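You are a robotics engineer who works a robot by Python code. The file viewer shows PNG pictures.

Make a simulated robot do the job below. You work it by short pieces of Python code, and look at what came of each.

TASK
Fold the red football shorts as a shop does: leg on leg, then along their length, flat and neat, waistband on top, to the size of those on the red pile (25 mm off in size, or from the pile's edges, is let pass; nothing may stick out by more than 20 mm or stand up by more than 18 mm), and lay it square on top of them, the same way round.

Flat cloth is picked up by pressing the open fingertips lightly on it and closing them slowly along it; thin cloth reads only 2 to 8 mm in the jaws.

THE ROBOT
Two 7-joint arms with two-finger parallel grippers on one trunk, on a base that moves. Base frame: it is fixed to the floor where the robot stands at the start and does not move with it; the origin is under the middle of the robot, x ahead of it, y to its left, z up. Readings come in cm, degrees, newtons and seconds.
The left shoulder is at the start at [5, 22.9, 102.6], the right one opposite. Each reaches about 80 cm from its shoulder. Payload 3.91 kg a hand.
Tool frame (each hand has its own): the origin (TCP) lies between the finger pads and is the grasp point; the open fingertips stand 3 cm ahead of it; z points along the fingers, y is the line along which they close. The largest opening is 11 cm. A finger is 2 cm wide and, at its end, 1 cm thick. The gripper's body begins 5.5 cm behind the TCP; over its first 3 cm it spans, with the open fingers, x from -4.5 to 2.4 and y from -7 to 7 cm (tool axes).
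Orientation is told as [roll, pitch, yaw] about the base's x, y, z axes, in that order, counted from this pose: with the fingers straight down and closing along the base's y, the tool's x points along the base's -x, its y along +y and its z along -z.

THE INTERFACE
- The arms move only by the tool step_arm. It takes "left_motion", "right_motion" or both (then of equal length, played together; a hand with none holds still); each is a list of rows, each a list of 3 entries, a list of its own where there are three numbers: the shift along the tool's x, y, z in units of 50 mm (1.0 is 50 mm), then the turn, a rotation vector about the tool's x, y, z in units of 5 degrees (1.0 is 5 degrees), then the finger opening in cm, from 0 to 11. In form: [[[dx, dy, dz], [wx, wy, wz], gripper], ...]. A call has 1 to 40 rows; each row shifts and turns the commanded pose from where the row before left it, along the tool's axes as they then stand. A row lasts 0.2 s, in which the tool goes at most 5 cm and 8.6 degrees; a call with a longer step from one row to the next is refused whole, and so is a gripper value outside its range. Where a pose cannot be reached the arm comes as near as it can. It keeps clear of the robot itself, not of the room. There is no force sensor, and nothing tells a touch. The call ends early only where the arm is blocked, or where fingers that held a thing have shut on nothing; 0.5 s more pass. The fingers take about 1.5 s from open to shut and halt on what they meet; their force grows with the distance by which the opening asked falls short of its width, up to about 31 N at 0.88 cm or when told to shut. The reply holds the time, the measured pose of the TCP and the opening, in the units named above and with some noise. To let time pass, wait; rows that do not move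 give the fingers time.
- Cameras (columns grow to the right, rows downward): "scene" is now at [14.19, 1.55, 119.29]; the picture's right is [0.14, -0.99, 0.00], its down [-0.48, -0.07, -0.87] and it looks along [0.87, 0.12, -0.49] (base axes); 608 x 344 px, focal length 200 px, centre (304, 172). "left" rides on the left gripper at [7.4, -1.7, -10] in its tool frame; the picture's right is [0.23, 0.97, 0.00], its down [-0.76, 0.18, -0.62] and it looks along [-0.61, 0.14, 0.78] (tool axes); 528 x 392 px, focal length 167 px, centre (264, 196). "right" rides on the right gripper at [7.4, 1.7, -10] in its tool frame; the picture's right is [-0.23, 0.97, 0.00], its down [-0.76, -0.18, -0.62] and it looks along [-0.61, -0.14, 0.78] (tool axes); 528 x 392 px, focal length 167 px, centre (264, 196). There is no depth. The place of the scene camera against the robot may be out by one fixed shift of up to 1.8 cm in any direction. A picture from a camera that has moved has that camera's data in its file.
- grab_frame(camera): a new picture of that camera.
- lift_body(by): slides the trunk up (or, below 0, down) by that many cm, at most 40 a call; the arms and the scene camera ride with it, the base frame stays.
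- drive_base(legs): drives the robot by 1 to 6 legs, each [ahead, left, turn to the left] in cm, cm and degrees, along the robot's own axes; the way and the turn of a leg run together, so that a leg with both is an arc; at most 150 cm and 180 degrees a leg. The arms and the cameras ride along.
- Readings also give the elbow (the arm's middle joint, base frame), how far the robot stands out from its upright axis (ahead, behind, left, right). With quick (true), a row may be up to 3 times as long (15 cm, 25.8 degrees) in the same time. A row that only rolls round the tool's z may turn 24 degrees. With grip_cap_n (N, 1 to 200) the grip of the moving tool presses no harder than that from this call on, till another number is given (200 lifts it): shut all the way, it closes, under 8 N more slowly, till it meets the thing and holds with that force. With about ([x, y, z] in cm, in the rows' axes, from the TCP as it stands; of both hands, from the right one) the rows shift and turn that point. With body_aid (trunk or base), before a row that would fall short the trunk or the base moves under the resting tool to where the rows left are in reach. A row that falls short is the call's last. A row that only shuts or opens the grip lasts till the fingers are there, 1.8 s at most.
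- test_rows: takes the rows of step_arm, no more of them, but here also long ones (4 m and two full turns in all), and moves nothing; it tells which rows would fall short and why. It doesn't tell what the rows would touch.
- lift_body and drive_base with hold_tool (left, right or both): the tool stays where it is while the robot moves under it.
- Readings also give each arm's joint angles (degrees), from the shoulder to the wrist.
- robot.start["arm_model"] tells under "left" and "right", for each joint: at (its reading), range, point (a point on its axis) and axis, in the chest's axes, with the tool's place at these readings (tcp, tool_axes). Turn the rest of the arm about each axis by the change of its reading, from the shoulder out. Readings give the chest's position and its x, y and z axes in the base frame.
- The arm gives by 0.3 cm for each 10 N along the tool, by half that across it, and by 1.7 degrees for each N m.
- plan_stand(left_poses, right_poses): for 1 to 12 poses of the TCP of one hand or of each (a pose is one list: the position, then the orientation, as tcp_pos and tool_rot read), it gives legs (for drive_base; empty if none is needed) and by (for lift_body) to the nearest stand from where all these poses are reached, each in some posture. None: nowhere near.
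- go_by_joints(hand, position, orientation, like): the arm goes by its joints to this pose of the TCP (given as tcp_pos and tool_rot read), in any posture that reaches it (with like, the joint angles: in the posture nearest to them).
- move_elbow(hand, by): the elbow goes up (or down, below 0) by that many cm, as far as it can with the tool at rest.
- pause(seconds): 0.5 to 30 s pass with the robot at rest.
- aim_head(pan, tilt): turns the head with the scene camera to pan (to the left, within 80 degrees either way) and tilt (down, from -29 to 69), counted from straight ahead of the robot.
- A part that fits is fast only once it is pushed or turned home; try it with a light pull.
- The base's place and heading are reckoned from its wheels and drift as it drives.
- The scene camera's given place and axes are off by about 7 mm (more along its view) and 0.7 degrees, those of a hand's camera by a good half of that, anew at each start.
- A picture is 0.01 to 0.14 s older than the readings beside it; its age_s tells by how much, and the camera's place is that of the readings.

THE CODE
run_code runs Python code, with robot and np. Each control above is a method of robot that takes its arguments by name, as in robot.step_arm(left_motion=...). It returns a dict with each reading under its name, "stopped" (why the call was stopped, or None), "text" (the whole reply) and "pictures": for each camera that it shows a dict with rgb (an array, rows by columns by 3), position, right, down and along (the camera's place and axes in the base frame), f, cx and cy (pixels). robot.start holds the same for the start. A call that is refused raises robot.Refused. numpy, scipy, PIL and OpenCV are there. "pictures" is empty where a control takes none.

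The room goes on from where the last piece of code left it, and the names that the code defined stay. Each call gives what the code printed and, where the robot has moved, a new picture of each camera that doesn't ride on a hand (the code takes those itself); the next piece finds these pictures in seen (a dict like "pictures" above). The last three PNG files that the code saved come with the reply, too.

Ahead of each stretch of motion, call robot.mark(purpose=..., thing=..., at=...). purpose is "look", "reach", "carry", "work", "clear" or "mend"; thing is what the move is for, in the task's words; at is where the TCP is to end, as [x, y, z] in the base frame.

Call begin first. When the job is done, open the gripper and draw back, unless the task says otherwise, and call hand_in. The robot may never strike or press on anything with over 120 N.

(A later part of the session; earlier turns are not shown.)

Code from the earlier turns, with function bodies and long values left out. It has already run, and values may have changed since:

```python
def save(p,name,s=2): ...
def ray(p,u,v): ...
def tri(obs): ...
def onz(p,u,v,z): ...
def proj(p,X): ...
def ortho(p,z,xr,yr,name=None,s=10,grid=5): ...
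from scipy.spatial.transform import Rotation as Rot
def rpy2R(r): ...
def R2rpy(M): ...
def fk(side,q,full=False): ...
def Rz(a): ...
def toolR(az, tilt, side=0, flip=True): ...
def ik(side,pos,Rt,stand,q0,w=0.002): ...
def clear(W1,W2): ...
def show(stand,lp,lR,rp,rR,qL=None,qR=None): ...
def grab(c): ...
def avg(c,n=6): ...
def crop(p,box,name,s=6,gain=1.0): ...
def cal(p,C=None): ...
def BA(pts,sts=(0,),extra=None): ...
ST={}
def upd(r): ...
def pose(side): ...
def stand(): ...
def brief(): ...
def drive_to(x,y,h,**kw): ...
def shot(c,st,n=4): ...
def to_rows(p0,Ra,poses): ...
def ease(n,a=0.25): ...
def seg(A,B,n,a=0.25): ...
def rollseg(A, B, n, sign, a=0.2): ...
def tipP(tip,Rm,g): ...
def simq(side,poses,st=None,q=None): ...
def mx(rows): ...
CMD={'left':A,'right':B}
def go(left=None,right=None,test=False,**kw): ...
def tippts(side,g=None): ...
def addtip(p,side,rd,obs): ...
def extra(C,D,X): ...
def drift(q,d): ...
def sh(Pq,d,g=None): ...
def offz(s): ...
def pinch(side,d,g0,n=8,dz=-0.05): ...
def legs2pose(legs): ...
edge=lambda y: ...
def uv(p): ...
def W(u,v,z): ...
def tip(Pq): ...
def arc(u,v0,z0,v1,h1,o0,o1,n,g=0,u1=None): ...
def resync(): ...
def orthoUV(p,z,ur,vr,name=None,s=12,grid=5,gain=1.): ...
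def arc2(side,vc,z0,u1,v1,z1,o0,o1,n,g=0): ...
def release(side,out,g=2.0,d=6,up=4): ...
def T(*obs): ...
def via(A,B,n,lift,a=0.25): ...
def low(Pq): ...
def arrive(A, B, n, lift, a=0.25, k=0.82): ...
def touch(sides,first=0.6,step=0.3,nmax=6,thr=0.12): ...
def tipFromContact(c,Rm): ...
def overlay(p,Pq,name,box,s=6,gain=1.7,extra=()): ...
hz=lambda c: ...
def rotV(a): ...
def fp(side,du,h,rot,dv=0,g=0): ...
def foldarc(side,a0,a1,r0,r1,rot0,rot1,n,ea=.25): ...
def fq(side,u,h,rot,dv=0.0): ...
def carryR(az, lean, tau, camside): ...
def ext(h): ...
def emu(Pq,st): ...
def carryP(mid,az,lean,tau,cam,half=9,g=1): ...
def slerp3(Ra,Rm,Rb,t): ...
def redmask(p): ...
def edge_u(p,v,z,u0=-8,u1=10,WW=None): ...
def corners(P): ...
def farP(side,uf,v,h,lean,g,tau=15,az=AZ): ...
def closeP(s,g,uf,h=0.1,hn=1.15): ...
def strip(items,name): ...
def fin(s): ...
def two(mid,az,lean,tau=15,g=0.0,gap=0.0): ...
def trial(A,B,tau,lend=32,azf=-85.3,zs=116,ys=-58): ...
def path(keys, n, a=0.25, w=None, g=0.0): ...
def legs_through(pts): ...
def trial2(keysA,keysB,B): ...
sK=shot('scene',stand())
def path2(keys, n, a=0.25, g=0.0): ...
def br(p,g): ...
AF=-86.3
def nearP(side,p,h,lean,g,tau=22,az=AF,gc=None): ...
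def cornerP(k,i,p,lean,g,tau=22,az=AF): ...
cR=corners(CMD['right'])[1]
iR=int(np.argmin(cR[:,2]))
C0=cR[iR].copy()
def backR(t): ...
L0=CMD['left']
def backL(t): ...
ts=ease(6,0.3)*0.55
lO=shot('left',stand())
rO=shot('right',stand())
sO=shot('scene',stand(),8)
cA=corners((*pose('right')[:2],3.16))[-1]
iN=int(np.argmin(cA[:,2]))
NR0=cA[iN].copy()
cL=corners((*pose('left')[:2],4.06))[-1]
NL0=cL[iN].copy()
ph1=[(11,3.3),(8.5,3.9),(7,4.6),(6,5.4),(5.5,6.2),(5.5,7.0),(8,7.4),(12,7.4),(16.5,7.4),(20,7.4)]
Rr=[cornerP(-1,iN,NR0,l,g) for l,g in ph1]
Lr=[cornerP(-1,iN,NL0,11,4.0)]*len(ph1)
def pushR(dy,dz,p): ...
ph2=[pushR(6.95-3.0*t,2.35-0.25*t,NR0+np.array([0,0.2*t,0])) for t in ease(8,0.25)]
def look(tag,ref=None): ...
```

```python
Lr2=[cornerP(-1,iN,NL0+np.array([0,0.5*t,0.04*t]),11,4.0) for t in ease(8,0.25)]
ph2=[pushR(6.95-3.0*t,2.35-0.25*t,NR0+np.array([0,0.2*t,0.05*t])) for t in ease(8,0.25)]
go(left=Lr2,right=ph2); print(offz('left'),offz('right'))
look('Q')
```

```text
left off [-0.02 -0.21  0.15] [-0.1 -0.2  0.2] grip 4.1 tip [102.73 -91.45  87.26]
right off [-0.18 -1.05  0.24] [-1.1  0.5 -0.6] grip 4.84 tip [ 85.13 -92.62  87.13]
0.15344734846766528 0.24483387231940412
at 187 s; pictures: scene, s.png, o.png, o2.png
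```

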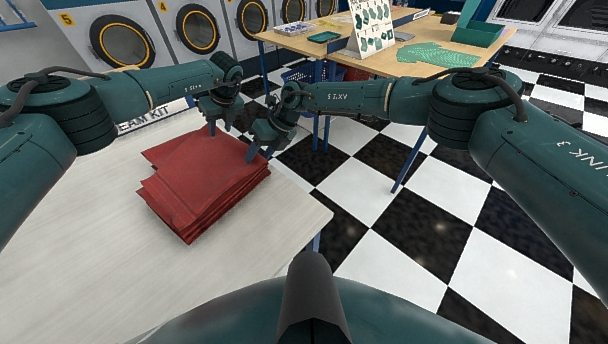

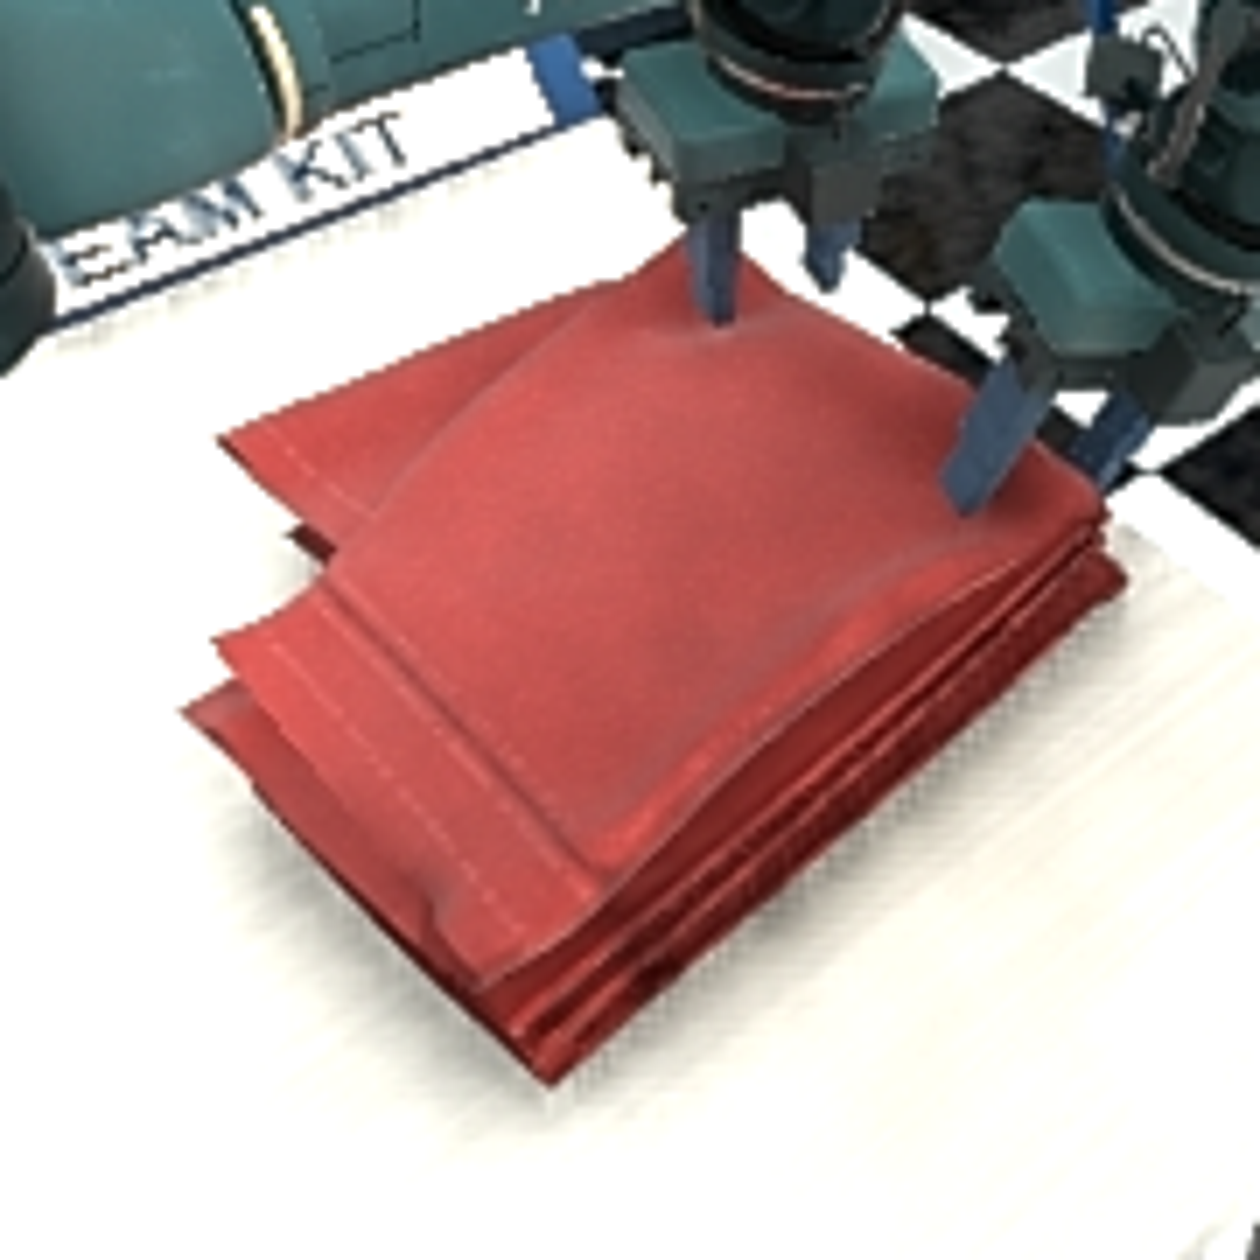

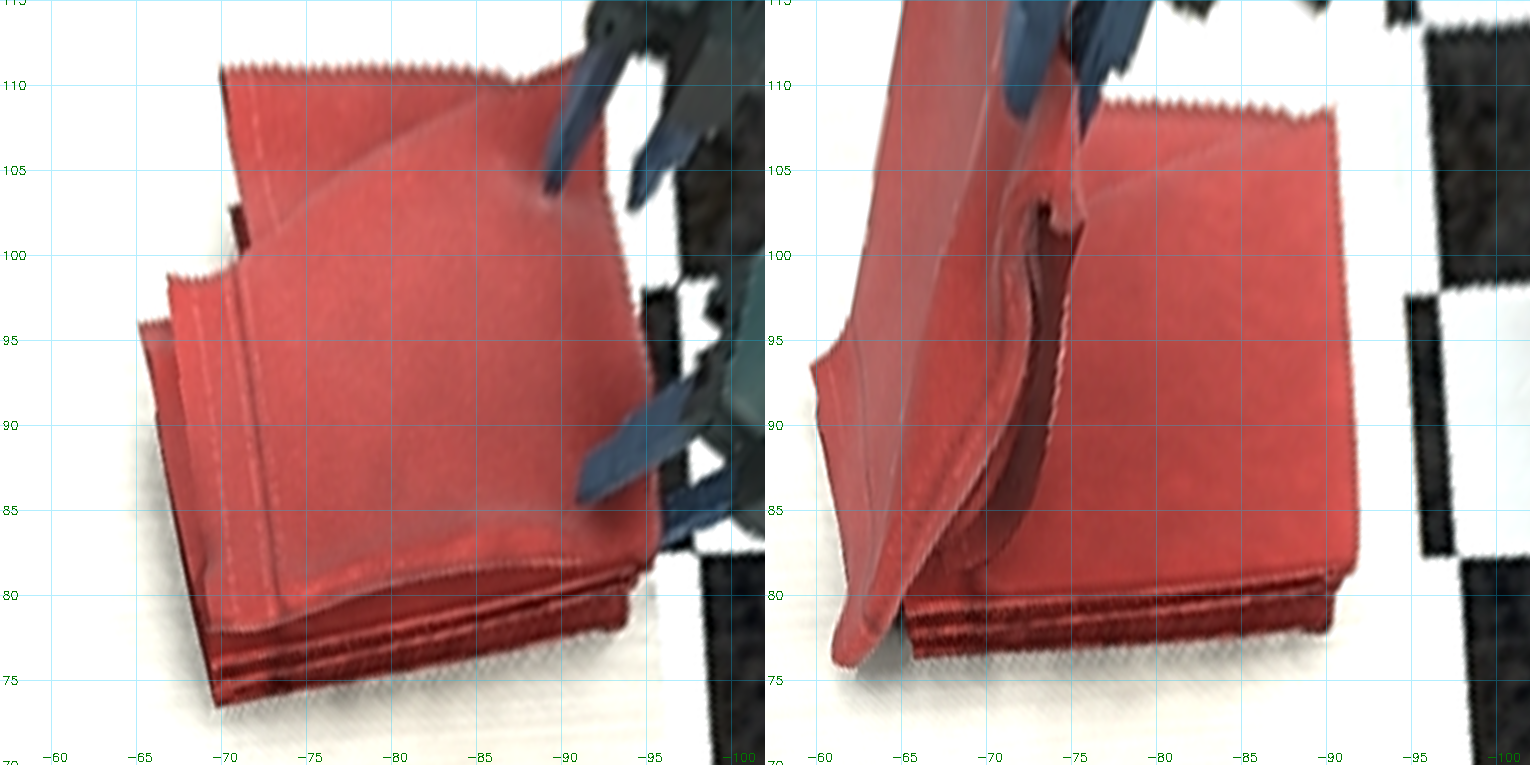

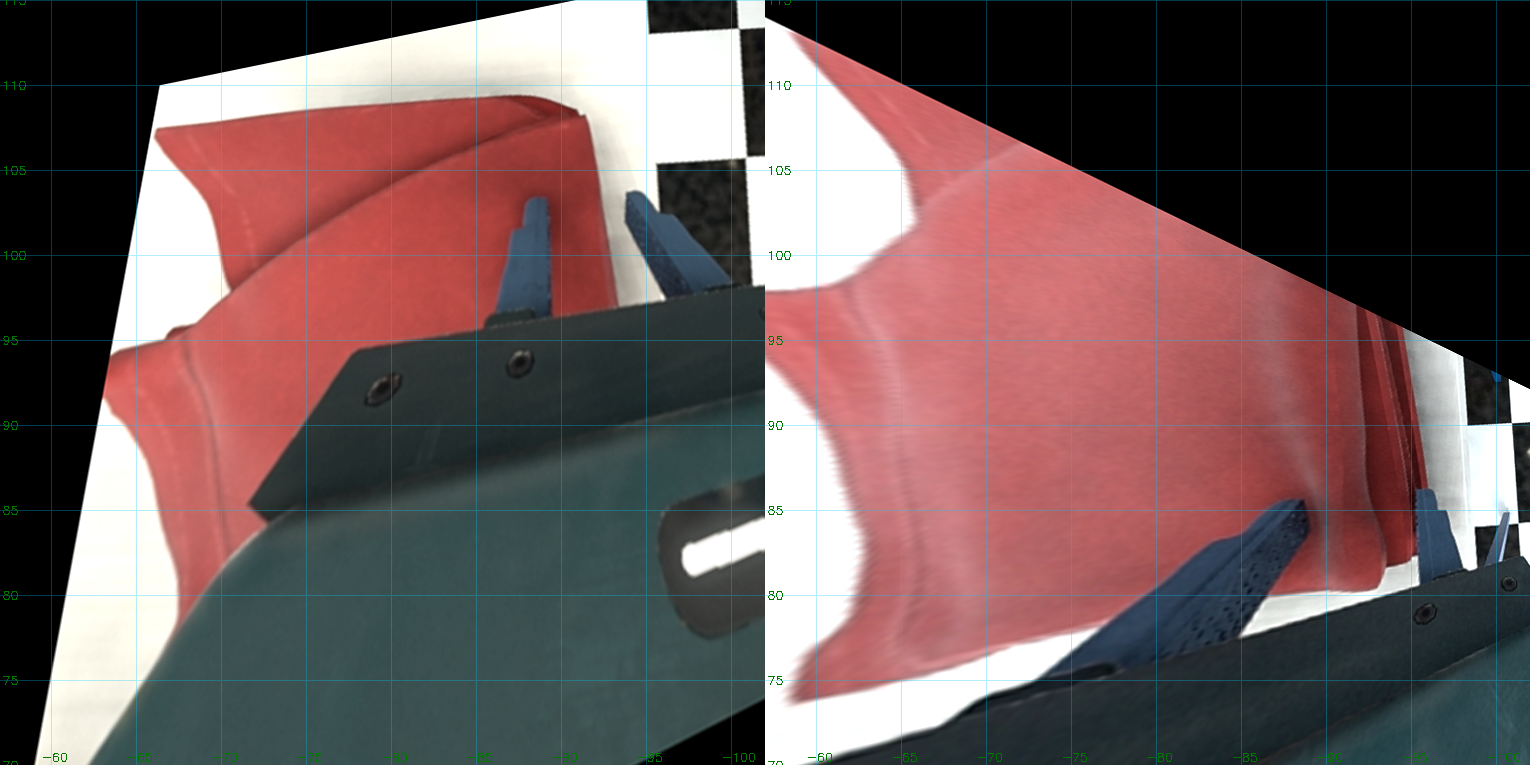

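```python
for nm,(u,v) in dict(botNL=(551,1085),botNR=(1128,581)).items(): print(nm,onz(cal(sQ),110+u/7,90+v/7,82.3).round(1))
tt=ease(9,0.25)
Lr=[cornerP(-1,iN,NL0+np.array([0,0.5+0.45*t,0.04+0.02*t]),11,4.0) for t in tt]
Rr=[pushR(3.95-0.4*t,2.1-0.15*t,NR0+np.array([0,0.2+2.6*t,0.05+0.04*t])) for t in tt]
go(left=Lr,right=Rr,test=True)
go(left=Lr,right=Rr); print(offz('left'),offz('right'))
look('R')
```

```text
botNL [ 76.1 -69.1  82.3]
botNR [ 81.3 -95.4  82.3]
every row is in reach [(np.float64(0.1), np.float64(0.0)), (np.float64(0.4), np.float64(0.1))]
left off [ 0.05 -0.11  0.08] [-0.1 -0.1  0.3] grip 4.12 tip [102.79 -90.9   87.21]
right off [-0.25 -0.98 -0.04] [-1.   1.  -0.5] grip 4.56 tip [ 85.02 -89.74  86.95]
0.0834473484676721 -0.043484454100919834
at 194 s; pictures: scene, s.png, o.png, o2.png
```

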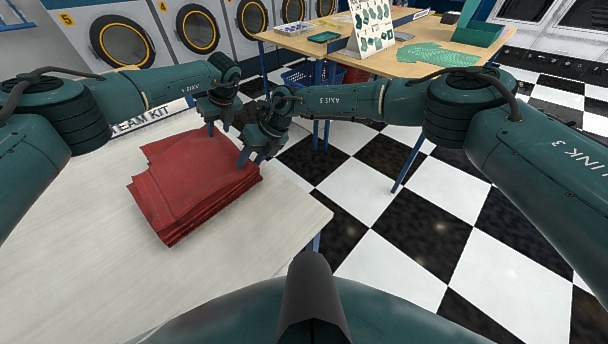

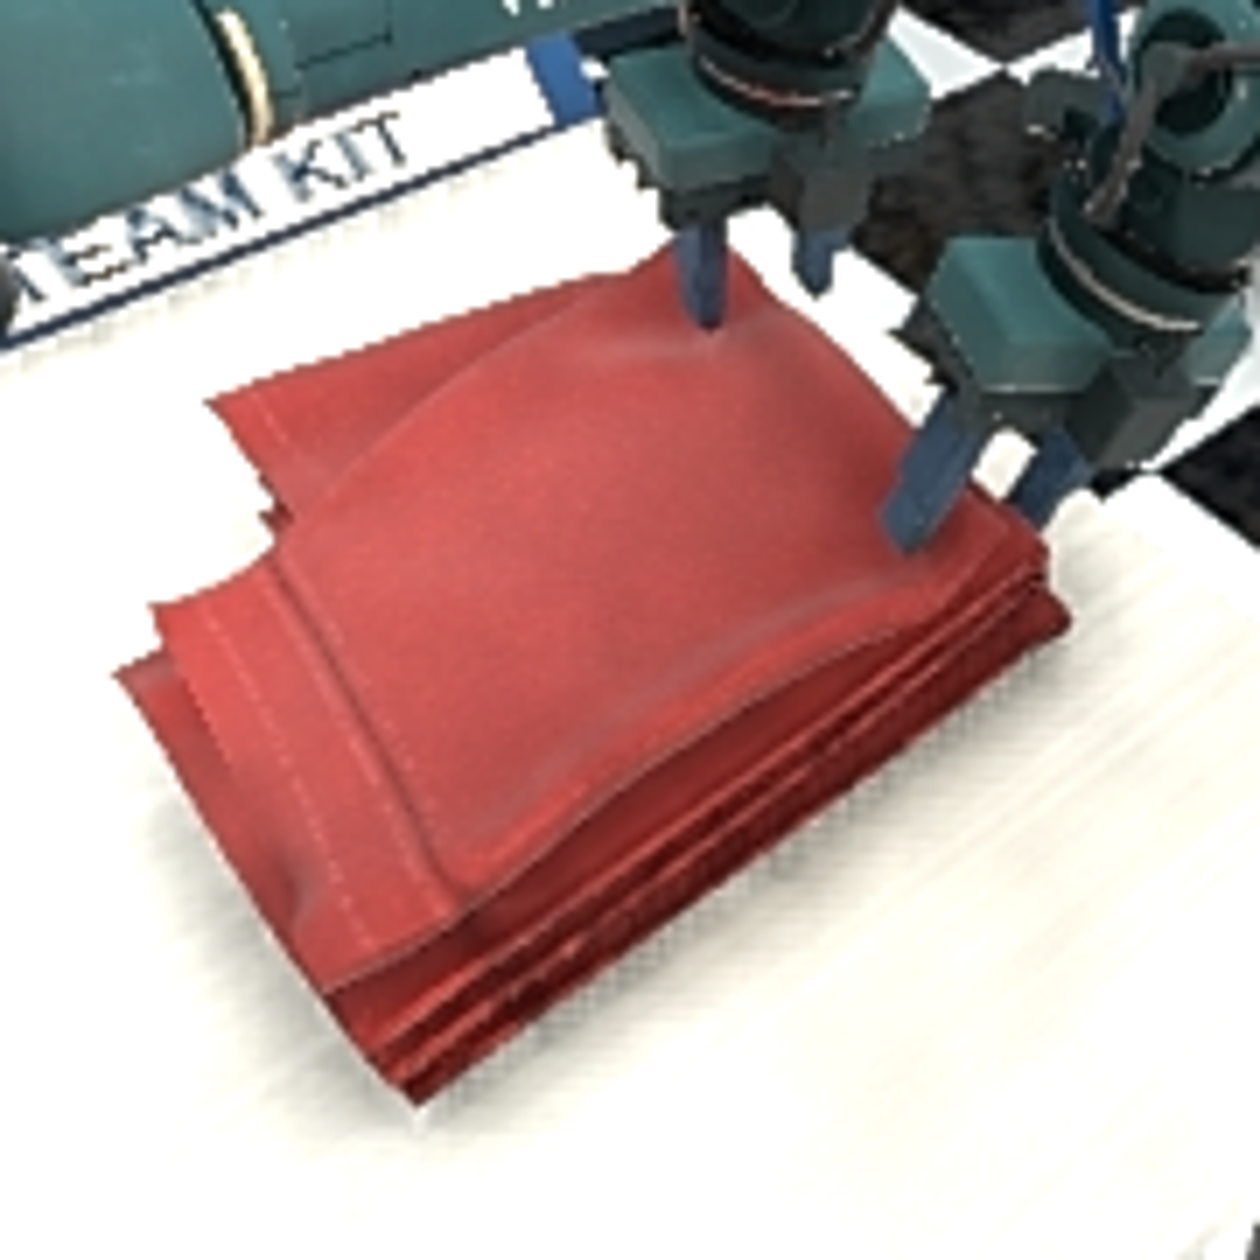

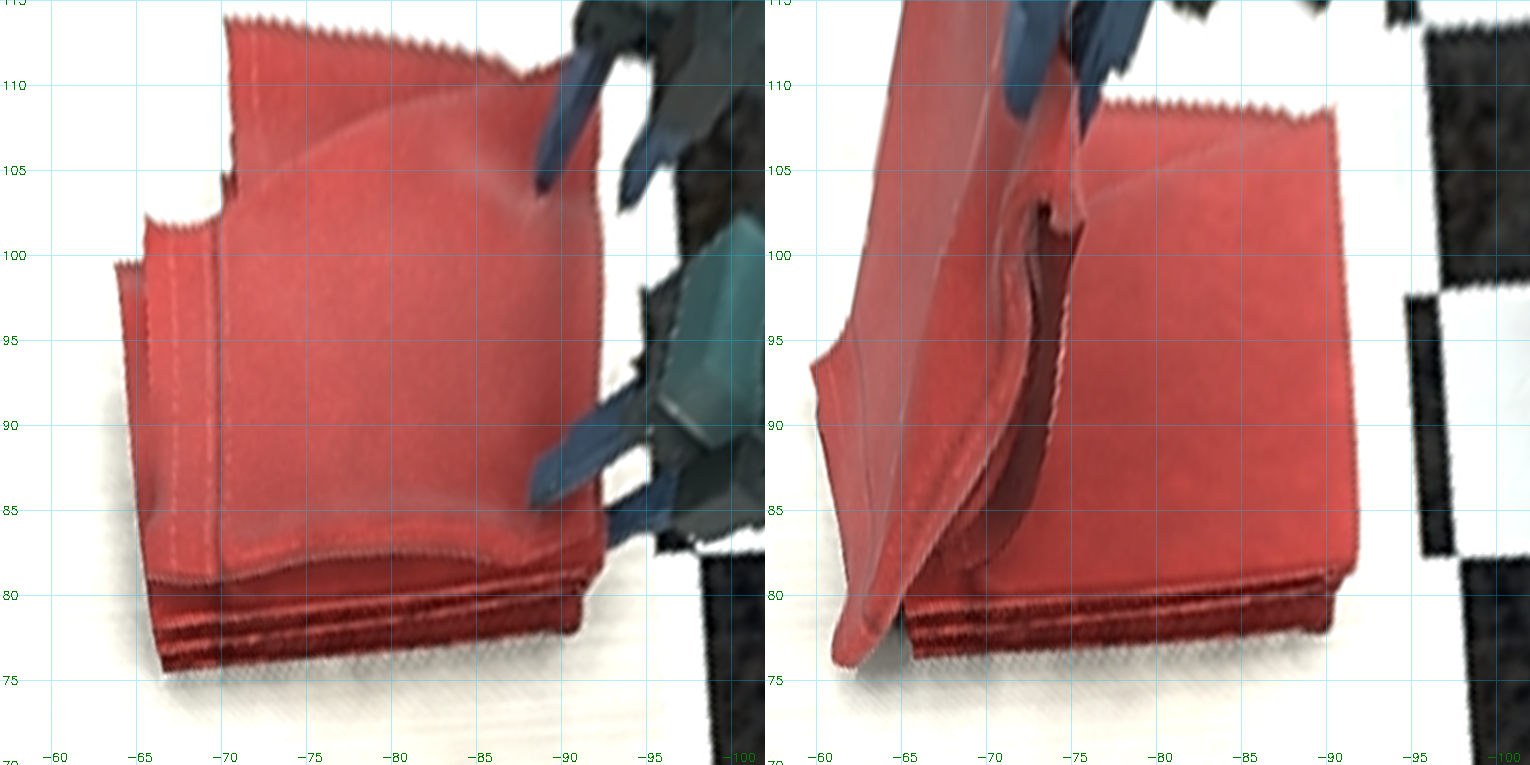

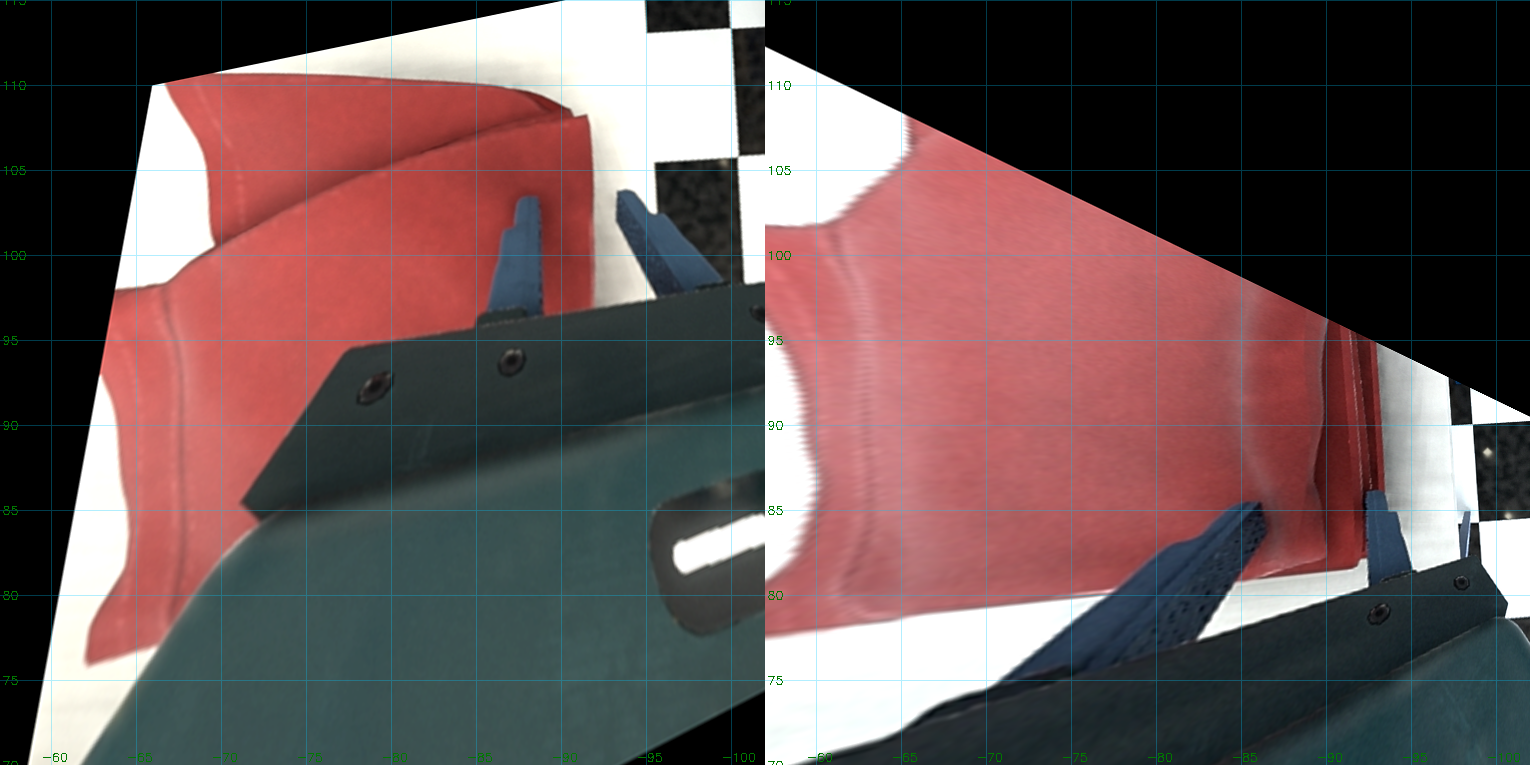

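```python
resync()
CZ={'left':87.2,'right':87.85}
def patP(side,x,y,h,tau=22,az=AF,g=0.0,lean=0):
    # low edge of the fingertips at (x,y), h above the 8-layer contact height
    R=carryR(az,lean,tau,1); c=corners((np.zeros(3),R,g)); a=np.vstack([c[-1],c[1]])
    lo=a[np.argsort(a[:,2])[:4]] if lean==0 else a[[0,2,4,6]]
    q=np.array([x,y,0.])-lo.mean(0); q[2]=CZ[side]+h-a[:,2].min()
    return (q,R,g)
def hop(A,B,n,lift):
    out=[]
    for P,t in zip(seg(A,B,n,0.45),ease(n,0.3)):
        out.append(sh(P,[0,0,lift*np.sin(np.pi*min(t,1))]))
    return out
def dip(side,x,y,h0=2.6,press=0.3,**k):
    return [patP(side,x,y,h,**k) for h in (1.3,0.35,-0.1,-press,-press)]
# lift off and go to the first pair
a={s:CMD[s] for s in CZ}
upL=[sh(a['left'],[0,0,0.8],4.1),sh(a['left'],[0.3,0,2.2],4.1)]
upR=[sh(a['right'],[0,-0.35,0.6],5.0),sh(a['right'],[0.2,-0.4,2.4],5.0)]
tL=patP('left',106.6,-90.3,2.8); tR=patP('right',89.4,-89.7,2.8)
mL=hop(upL[-1],tL,6,1.0); mR=hop(upR[-1],tR,6,1.5)
mL=[(P[0],P[1],g) for P,g in zip(mL,(3.8,2.8,1.6,0.4,0,0))]; mR=[(P[0],P[1],g) for P,g in zip(mR,(5,4.2,2.8,1.4,0,0))]
Lr=upL+mL+dip('left',106.6,-90.3); Rr=upR+mR+dip('right',89.4,-89.7)
print([round(min(c[:,2].min() for c in corners(P).values()),1) for P in Lr]); print([round(min(c[:,2].min() for c in corners(P).values()),1) for P in Rr])
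print([corners(P)[1][0][:].round(1) for P in Rr[:8]])
go(left=Lr,right=Rr,test=True)
```

```text
[np.float64(87.1), np.float64(88.5), np.float64(88.8), np.float64(89.6), np.float64(90.3), np.float64(90.5), np.float64(90.1), np.float64(90.0), np.float64(88.5), np.float64(87.6), np.float64(87.1), np.float64(86.9), np.float64(86.9)]
[np.float64(85.5), np.float64(87.3), np.float64(87.8), np.float64(89.2), np.float64(90.6), np.float64(91.1), np.float64(90.8), np.float64(90.6), np.float64(89.1), np.float64(88.2), np.float64(87.8), np.float64(87.6), np.float64(87.6)]
[array([ 84.2, -92.1,  86. ]), array([ 84.4, -92.2,  87.8]), array([ 84.7, -92.2,  88.2]), array([ 85.5, -91.8,  89.6]), array([ 86.9, -91.2,  90.9]), array([ 88.3, -90.4,  91.2]), array([ 89.1, -89.7,  90.8]), array([ 89.4, -89.7,  90.6])]
every row is in reach [(np.float64(1.5), np.float64(3.0)), (np.float64(1.8), np.float64(8.3))]
at 196 s; pictures: scene
```

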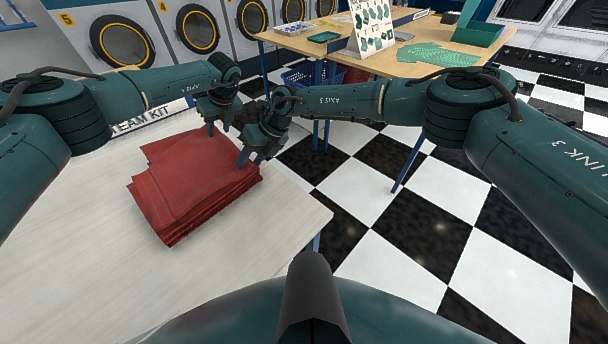

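```python
robot.mark(purpose='work',thing='fold of the red football shorts (pat it flat)',at=[float(x) for x in Rr[-1][0]])
go(left=Lr,right=Rr); print(offz('left'),offz('right'),ST['stopped'])
look('S_')
save(lS_,'o.png'); save(rS_,'o2.png')
```

```text
left off [-0.14 -0.05 -0.24] [-0.2  0.3  0.1] grip 0.0 tip [107.37 -90.3   87.03]
right off [0.18 0.91 0.32] [ 0.4 -1.2  0.7] grip 0.0 tip [ 90.56 -88.7   88.27]
-0.23615815711629295 0.32384184288372353 None
at 200 s; pictures: scene, s.png, o.png, o2.png
```

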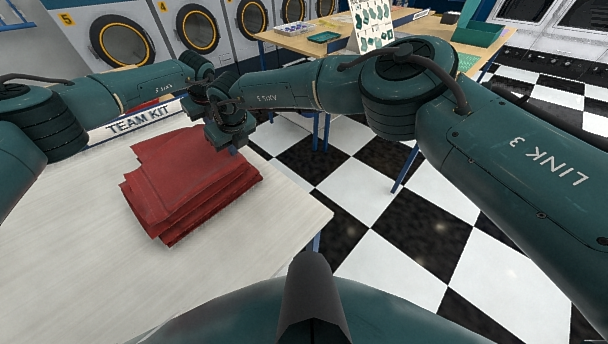

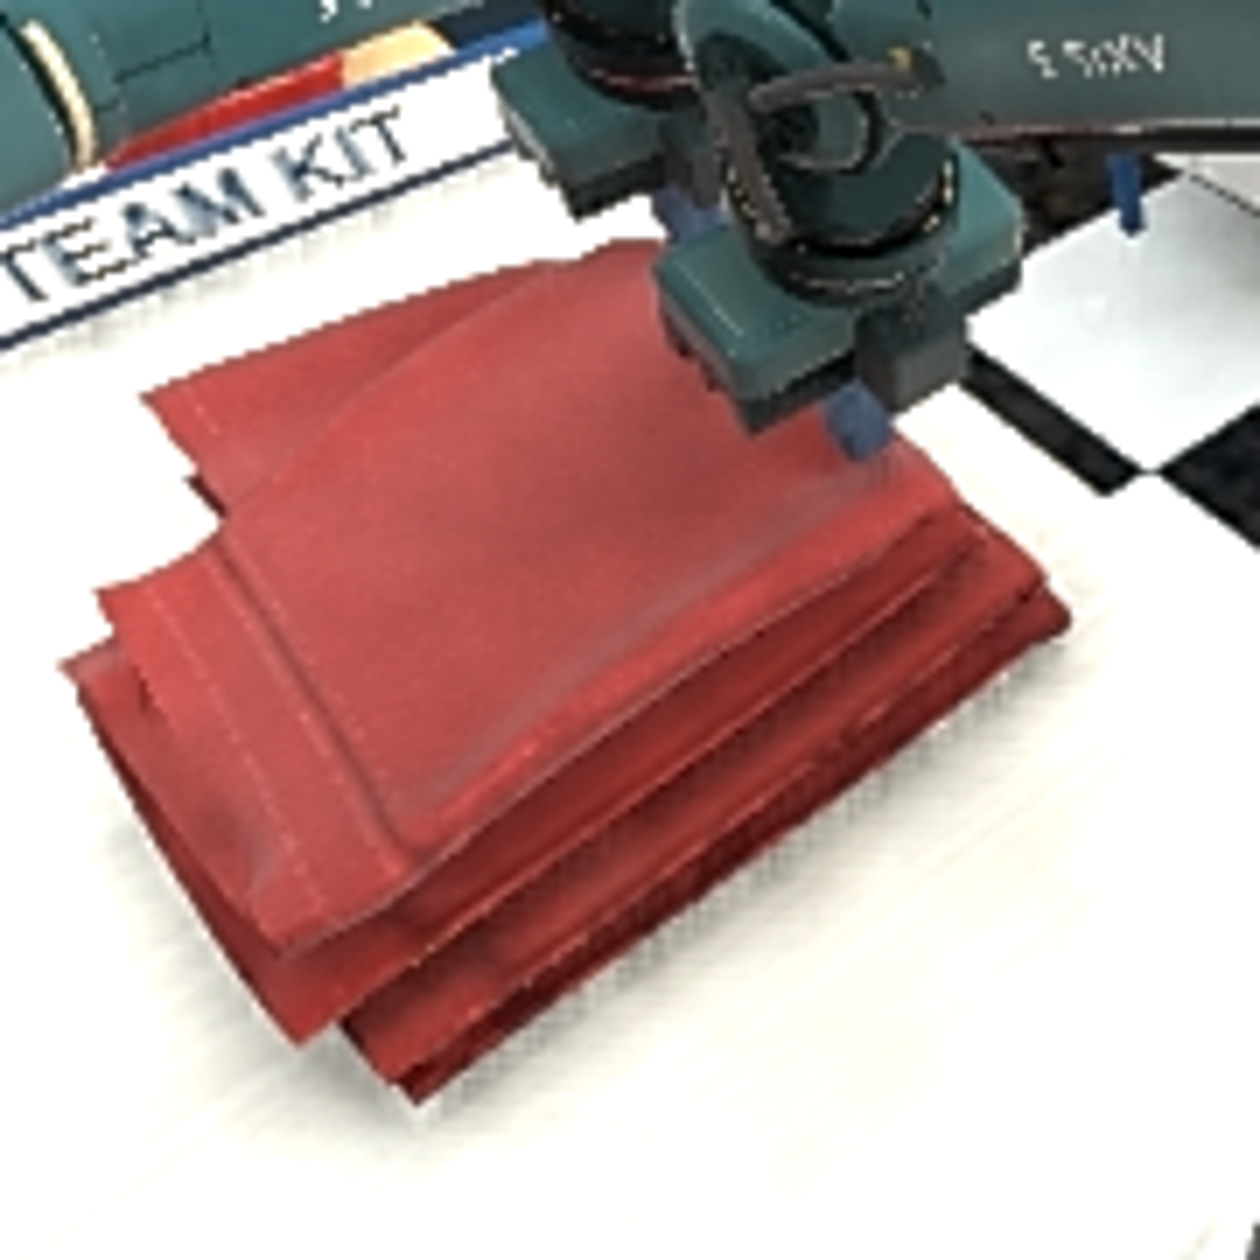

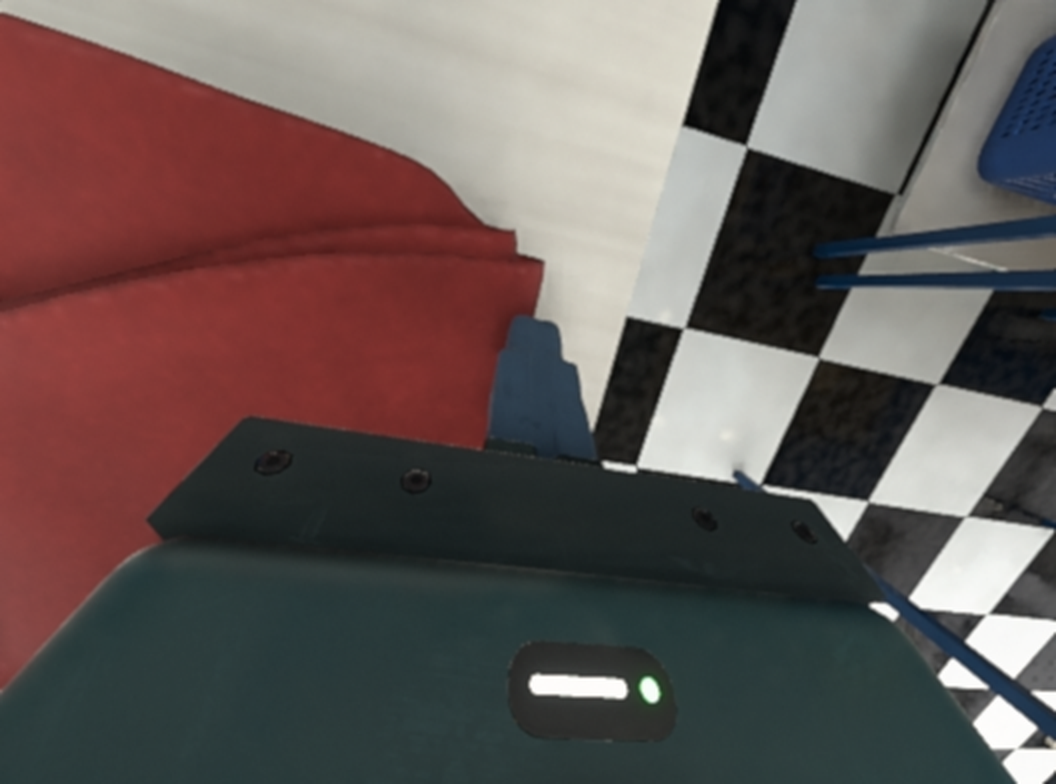

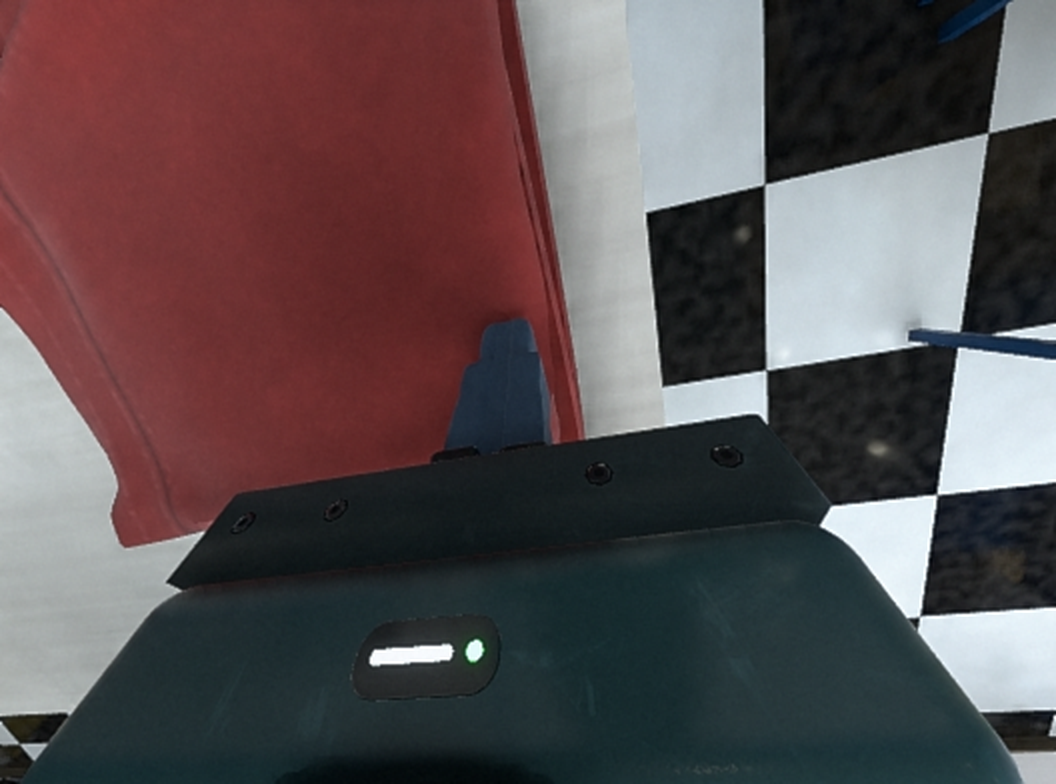

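```python
old={'right':pushR(3.55,1.95,NR0+np.array([0,2.8,0.09])),'left':cornerP(-1,iN,NL0+np.array([0,0.95,0.06]),11,4.0)}
for s in old:
    M=old[s][1]@a[s][1].T
    CMD[s]=(old[s][0]+M@(CMD[s][0]-a[s][0]),M@CMD[s][1],CMD[s][2])
    p,R=pose(s)[:2]
    print(s,(p-CMD[s][0]).round(2),np.degrees(Rot.from_matrix(CMD[s][1].T@R).as_rotvec()).round(1),[c.round(2).tolist() for c in corners((p,R,0))[-1]])
sT=sS_
strip([lambda n:ortho(br(sT,1.6),86.1,(70,118),(-100,-55),n,s=17),lambda n:ortho(br(sR,1.6),86.1,(70,118),(-100,-55),n,s=17)],'o.png')
strip([lambda n:ortho(br(lS_,1.5),86.5,(70,118),(-100,-55),n,s=17),lambda n:ortho(br(rS_,1.5),86.9,(70,118),(-100,-55),n,s=17)],'o2.png')
crop(shot('scene',stand(),14),(112,160,272,256),'s.png',s=10,gain=2.0)
```

```text
right [-0.03 -0.1   0.16] [-0.5  0.1 -0.4] [[89.64, -88.76, 87.88], [91.47, -88.63, 88.67], [89.56, -87.77, 87.88], [91.4, -87.63, 88.67]]
left [-0.1  -0.13 -0.15] [-0.2 -0.2 -0.5] [[106.44, -90.36, 86.66], [108.29, -90.23, 87.4], [106.37, -89.36, 86.66], [108.23, -89.23, 87.4]]
at 200 s; pictures: o.png, o2.png, s.png
```

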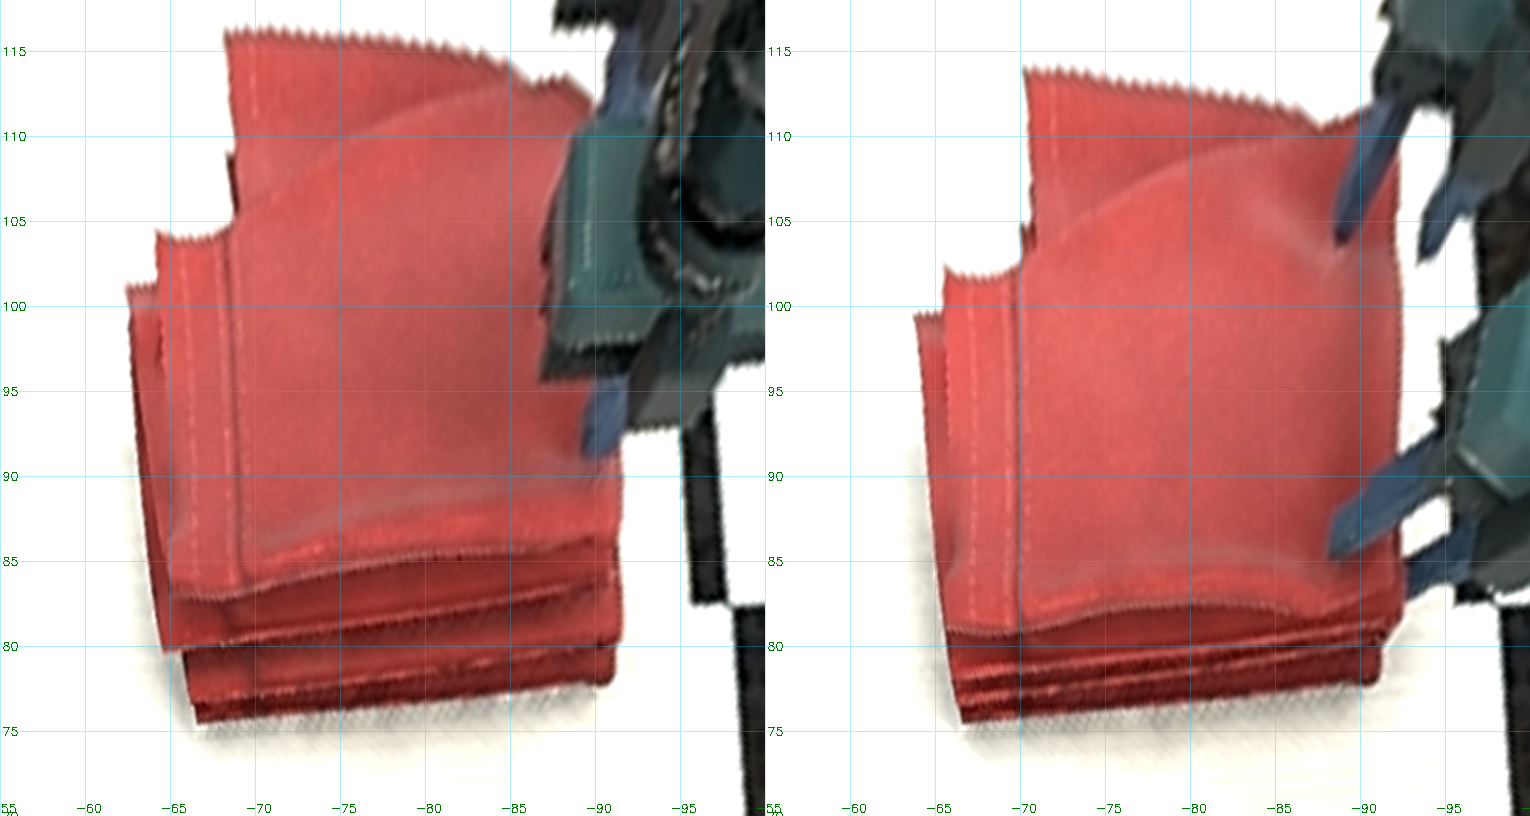

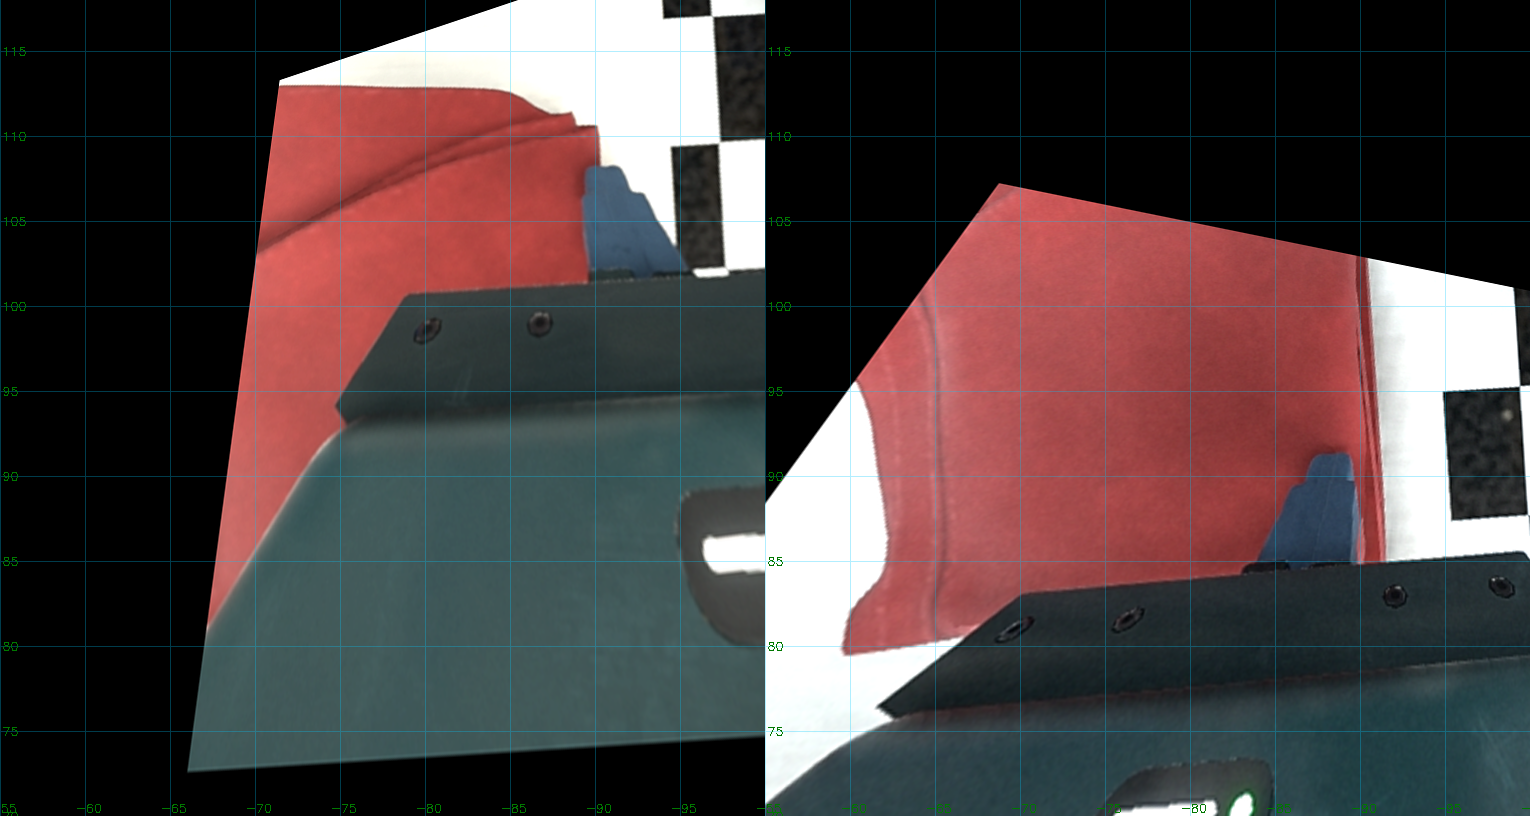

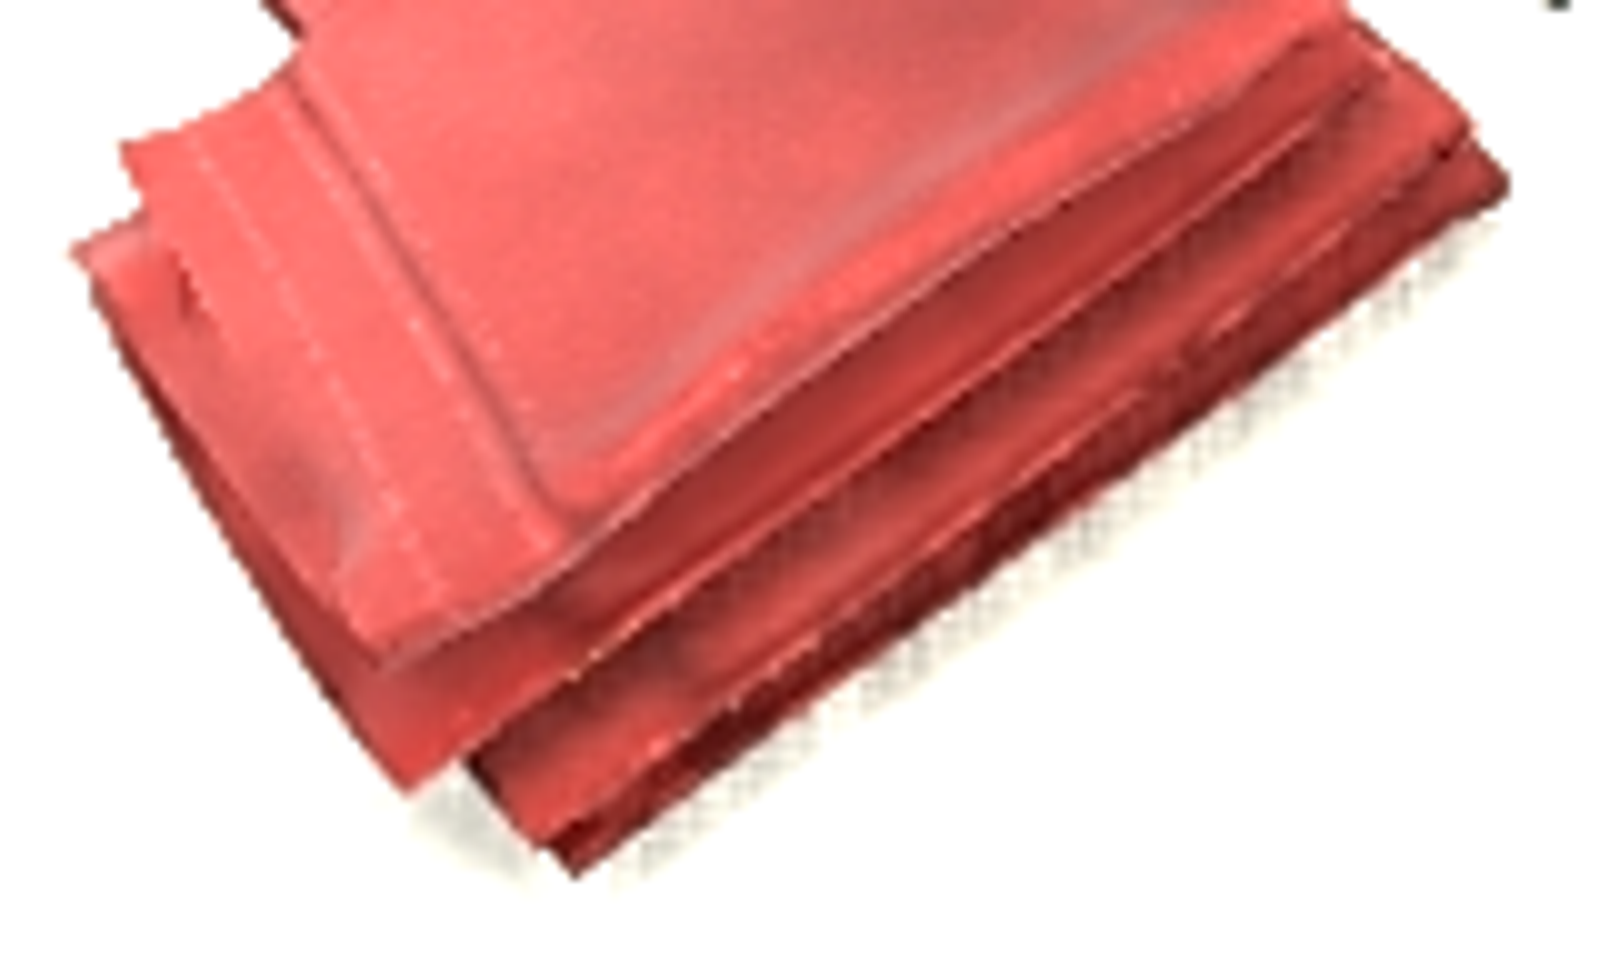

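```python
def vP(x,y,z,psi,g,tau=0,lean=0): return tipP([x,y,z],carryR(psi-90,lean,tau,1),g)
aL,aR=CMD['left'],CMD['right']
def rise_go(A,B,n,up=4.0,lift=1.0):
    first=[sh(A,[0,0,0.8]),sh(A,[0,0,2.4])]
    out=[]
    for P,t in zip(seg(first[-1],B,n,0.2),ease(n,0.2)):
        out.append(sh(P,[0,0,lift*np.sin(np.pi*t**0.55)]))
    return first+out
BL=vP(114.2,-67.2,91.0,42,3.5,tau=0); BR=vP(79.3,-93.6,91.5,-133,4.0)
Lr=rise_go(aL,BL,21,lift=3.0); Rr=rise_go(aR,BR,21,lift=3.0)
print([round(min(c[:,2].min() for c in corners(P).values()),1) for P in Lr]); print([tip(P).round(0).tolist() for P in Lr[::3]])
go(left=Lr+[vP(114.2,-67.2,84,42,3.5),vP(111,-70,84,42,3.5)],right=Rr+[vP(79.3,-93.6,84,-133,4.0),vP(80.5,-92.4,84,-133,4.0)],test=True)
go(left=Lr,right=Rr,test=True)
```

```text
[np.float64(87.6), np.float64(89.2), np.float64(89.8), np.float64(90.5), np.float64(91.2), np.float64(91.8), np.float64(92.3), np.float64(92.5), np.float64(92.6), np.float64(92.7), np.float64(92.7), np.float64(92.6), np.float64(92.4), np.float64(92.3), np.float64(92.1), np.float64(91.9), np.float64(91.7), np.float64(91.5), np.float64(91.3), np.float64(91.2), np.float64(91.1), np.float64(91.0), np.float64(91.0)]
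[[107.0, -90.0, 88.0], [108.0, -89.0, 91.0], [109.0, -86.0, 93.0], [110.0, -82.0, 93.0], [111.0, -78.0, 93.0], [112.0, -74.0, 92.0], [113.0, -70.0, 91.0], [114.0, -67.0, 91.0]]
every row is in reach [(np.float64(7.0), np.float64(2.6)), (np.float64(7.5), np.float64(8.2))]
every row is in reach [(np.float64(1.6), np.float64(2.6)), (np.float64(1.6), np.float64(8.2))]
at 200 s; pictures: scene
```

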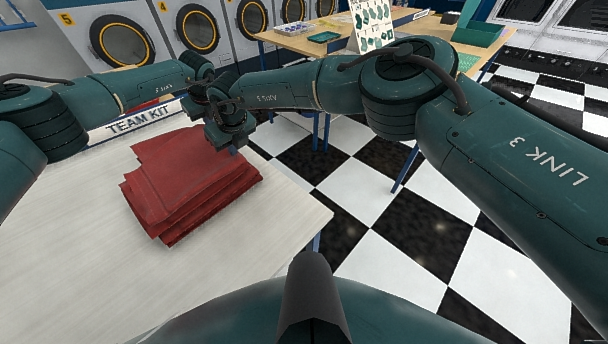

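```python
def setg(rows,gs): return [(P[0],P[1],float(g)) for P,g in zip(rows,gs)]
Lr=setg(Lr,[0]*12+[1.3,2.4]+[3.5]*9); Rr=setg(Rr,[0]*12+[1.4,2.7]+[4.0]*9)
robot.mark(purpose='mend',thing='red pile (square its top pair again)',at=[111.0,-70.0,87.0])
go(left=Lr,right=Rr); brief()
lU=shot('left',stand(),8); rU=shot('right',stand(),8); sU=shot('scene',stand(),10)
def savg(p,name,g=1.4,s=3,box=None): crop(p,box or (0,0,p['rgb'].shape[1],300),name,s=s,gain=g)
savg(lU,'l.png'); savg(rU,'r.png'); crop(sU,(110,90,290,270),'s.png',s=7,gain=1.5)
```

```text
left off [-0.14  0.05 -0.46] [-0.4  0.2  0.1] grip 3.48 tip [114.05 -67.17  90.54]
right off [ 0.02 -0.19 -0.32] [-0.5  0.5  0.2] grip 4.04 tip [ 79.3  -93.82  91.18]
left [114.06, -67.15, 93.54] [0.2, -0.4, -137.9] grip 3.48 q [88.2, 45.5, -86.5, 31.5, -92.1, 90.0, 70.5] elb [86.79, -54.48, 112.61]
right [79.32, -93.79, 94.18] [0.0, 0.7, 47.2] grip 4.04 q [106.8, -11.6, -118.7, 59.5, -58.5, 73.4, 152.4] elb [51.59, -101.7, 121.02]
base [36.17, -67.77, -42.5] chest [36.59, -67.74, 113.25] t 204.5 stopped None
at 205 s; pictures: scene, l.png, r.png, s.png
```

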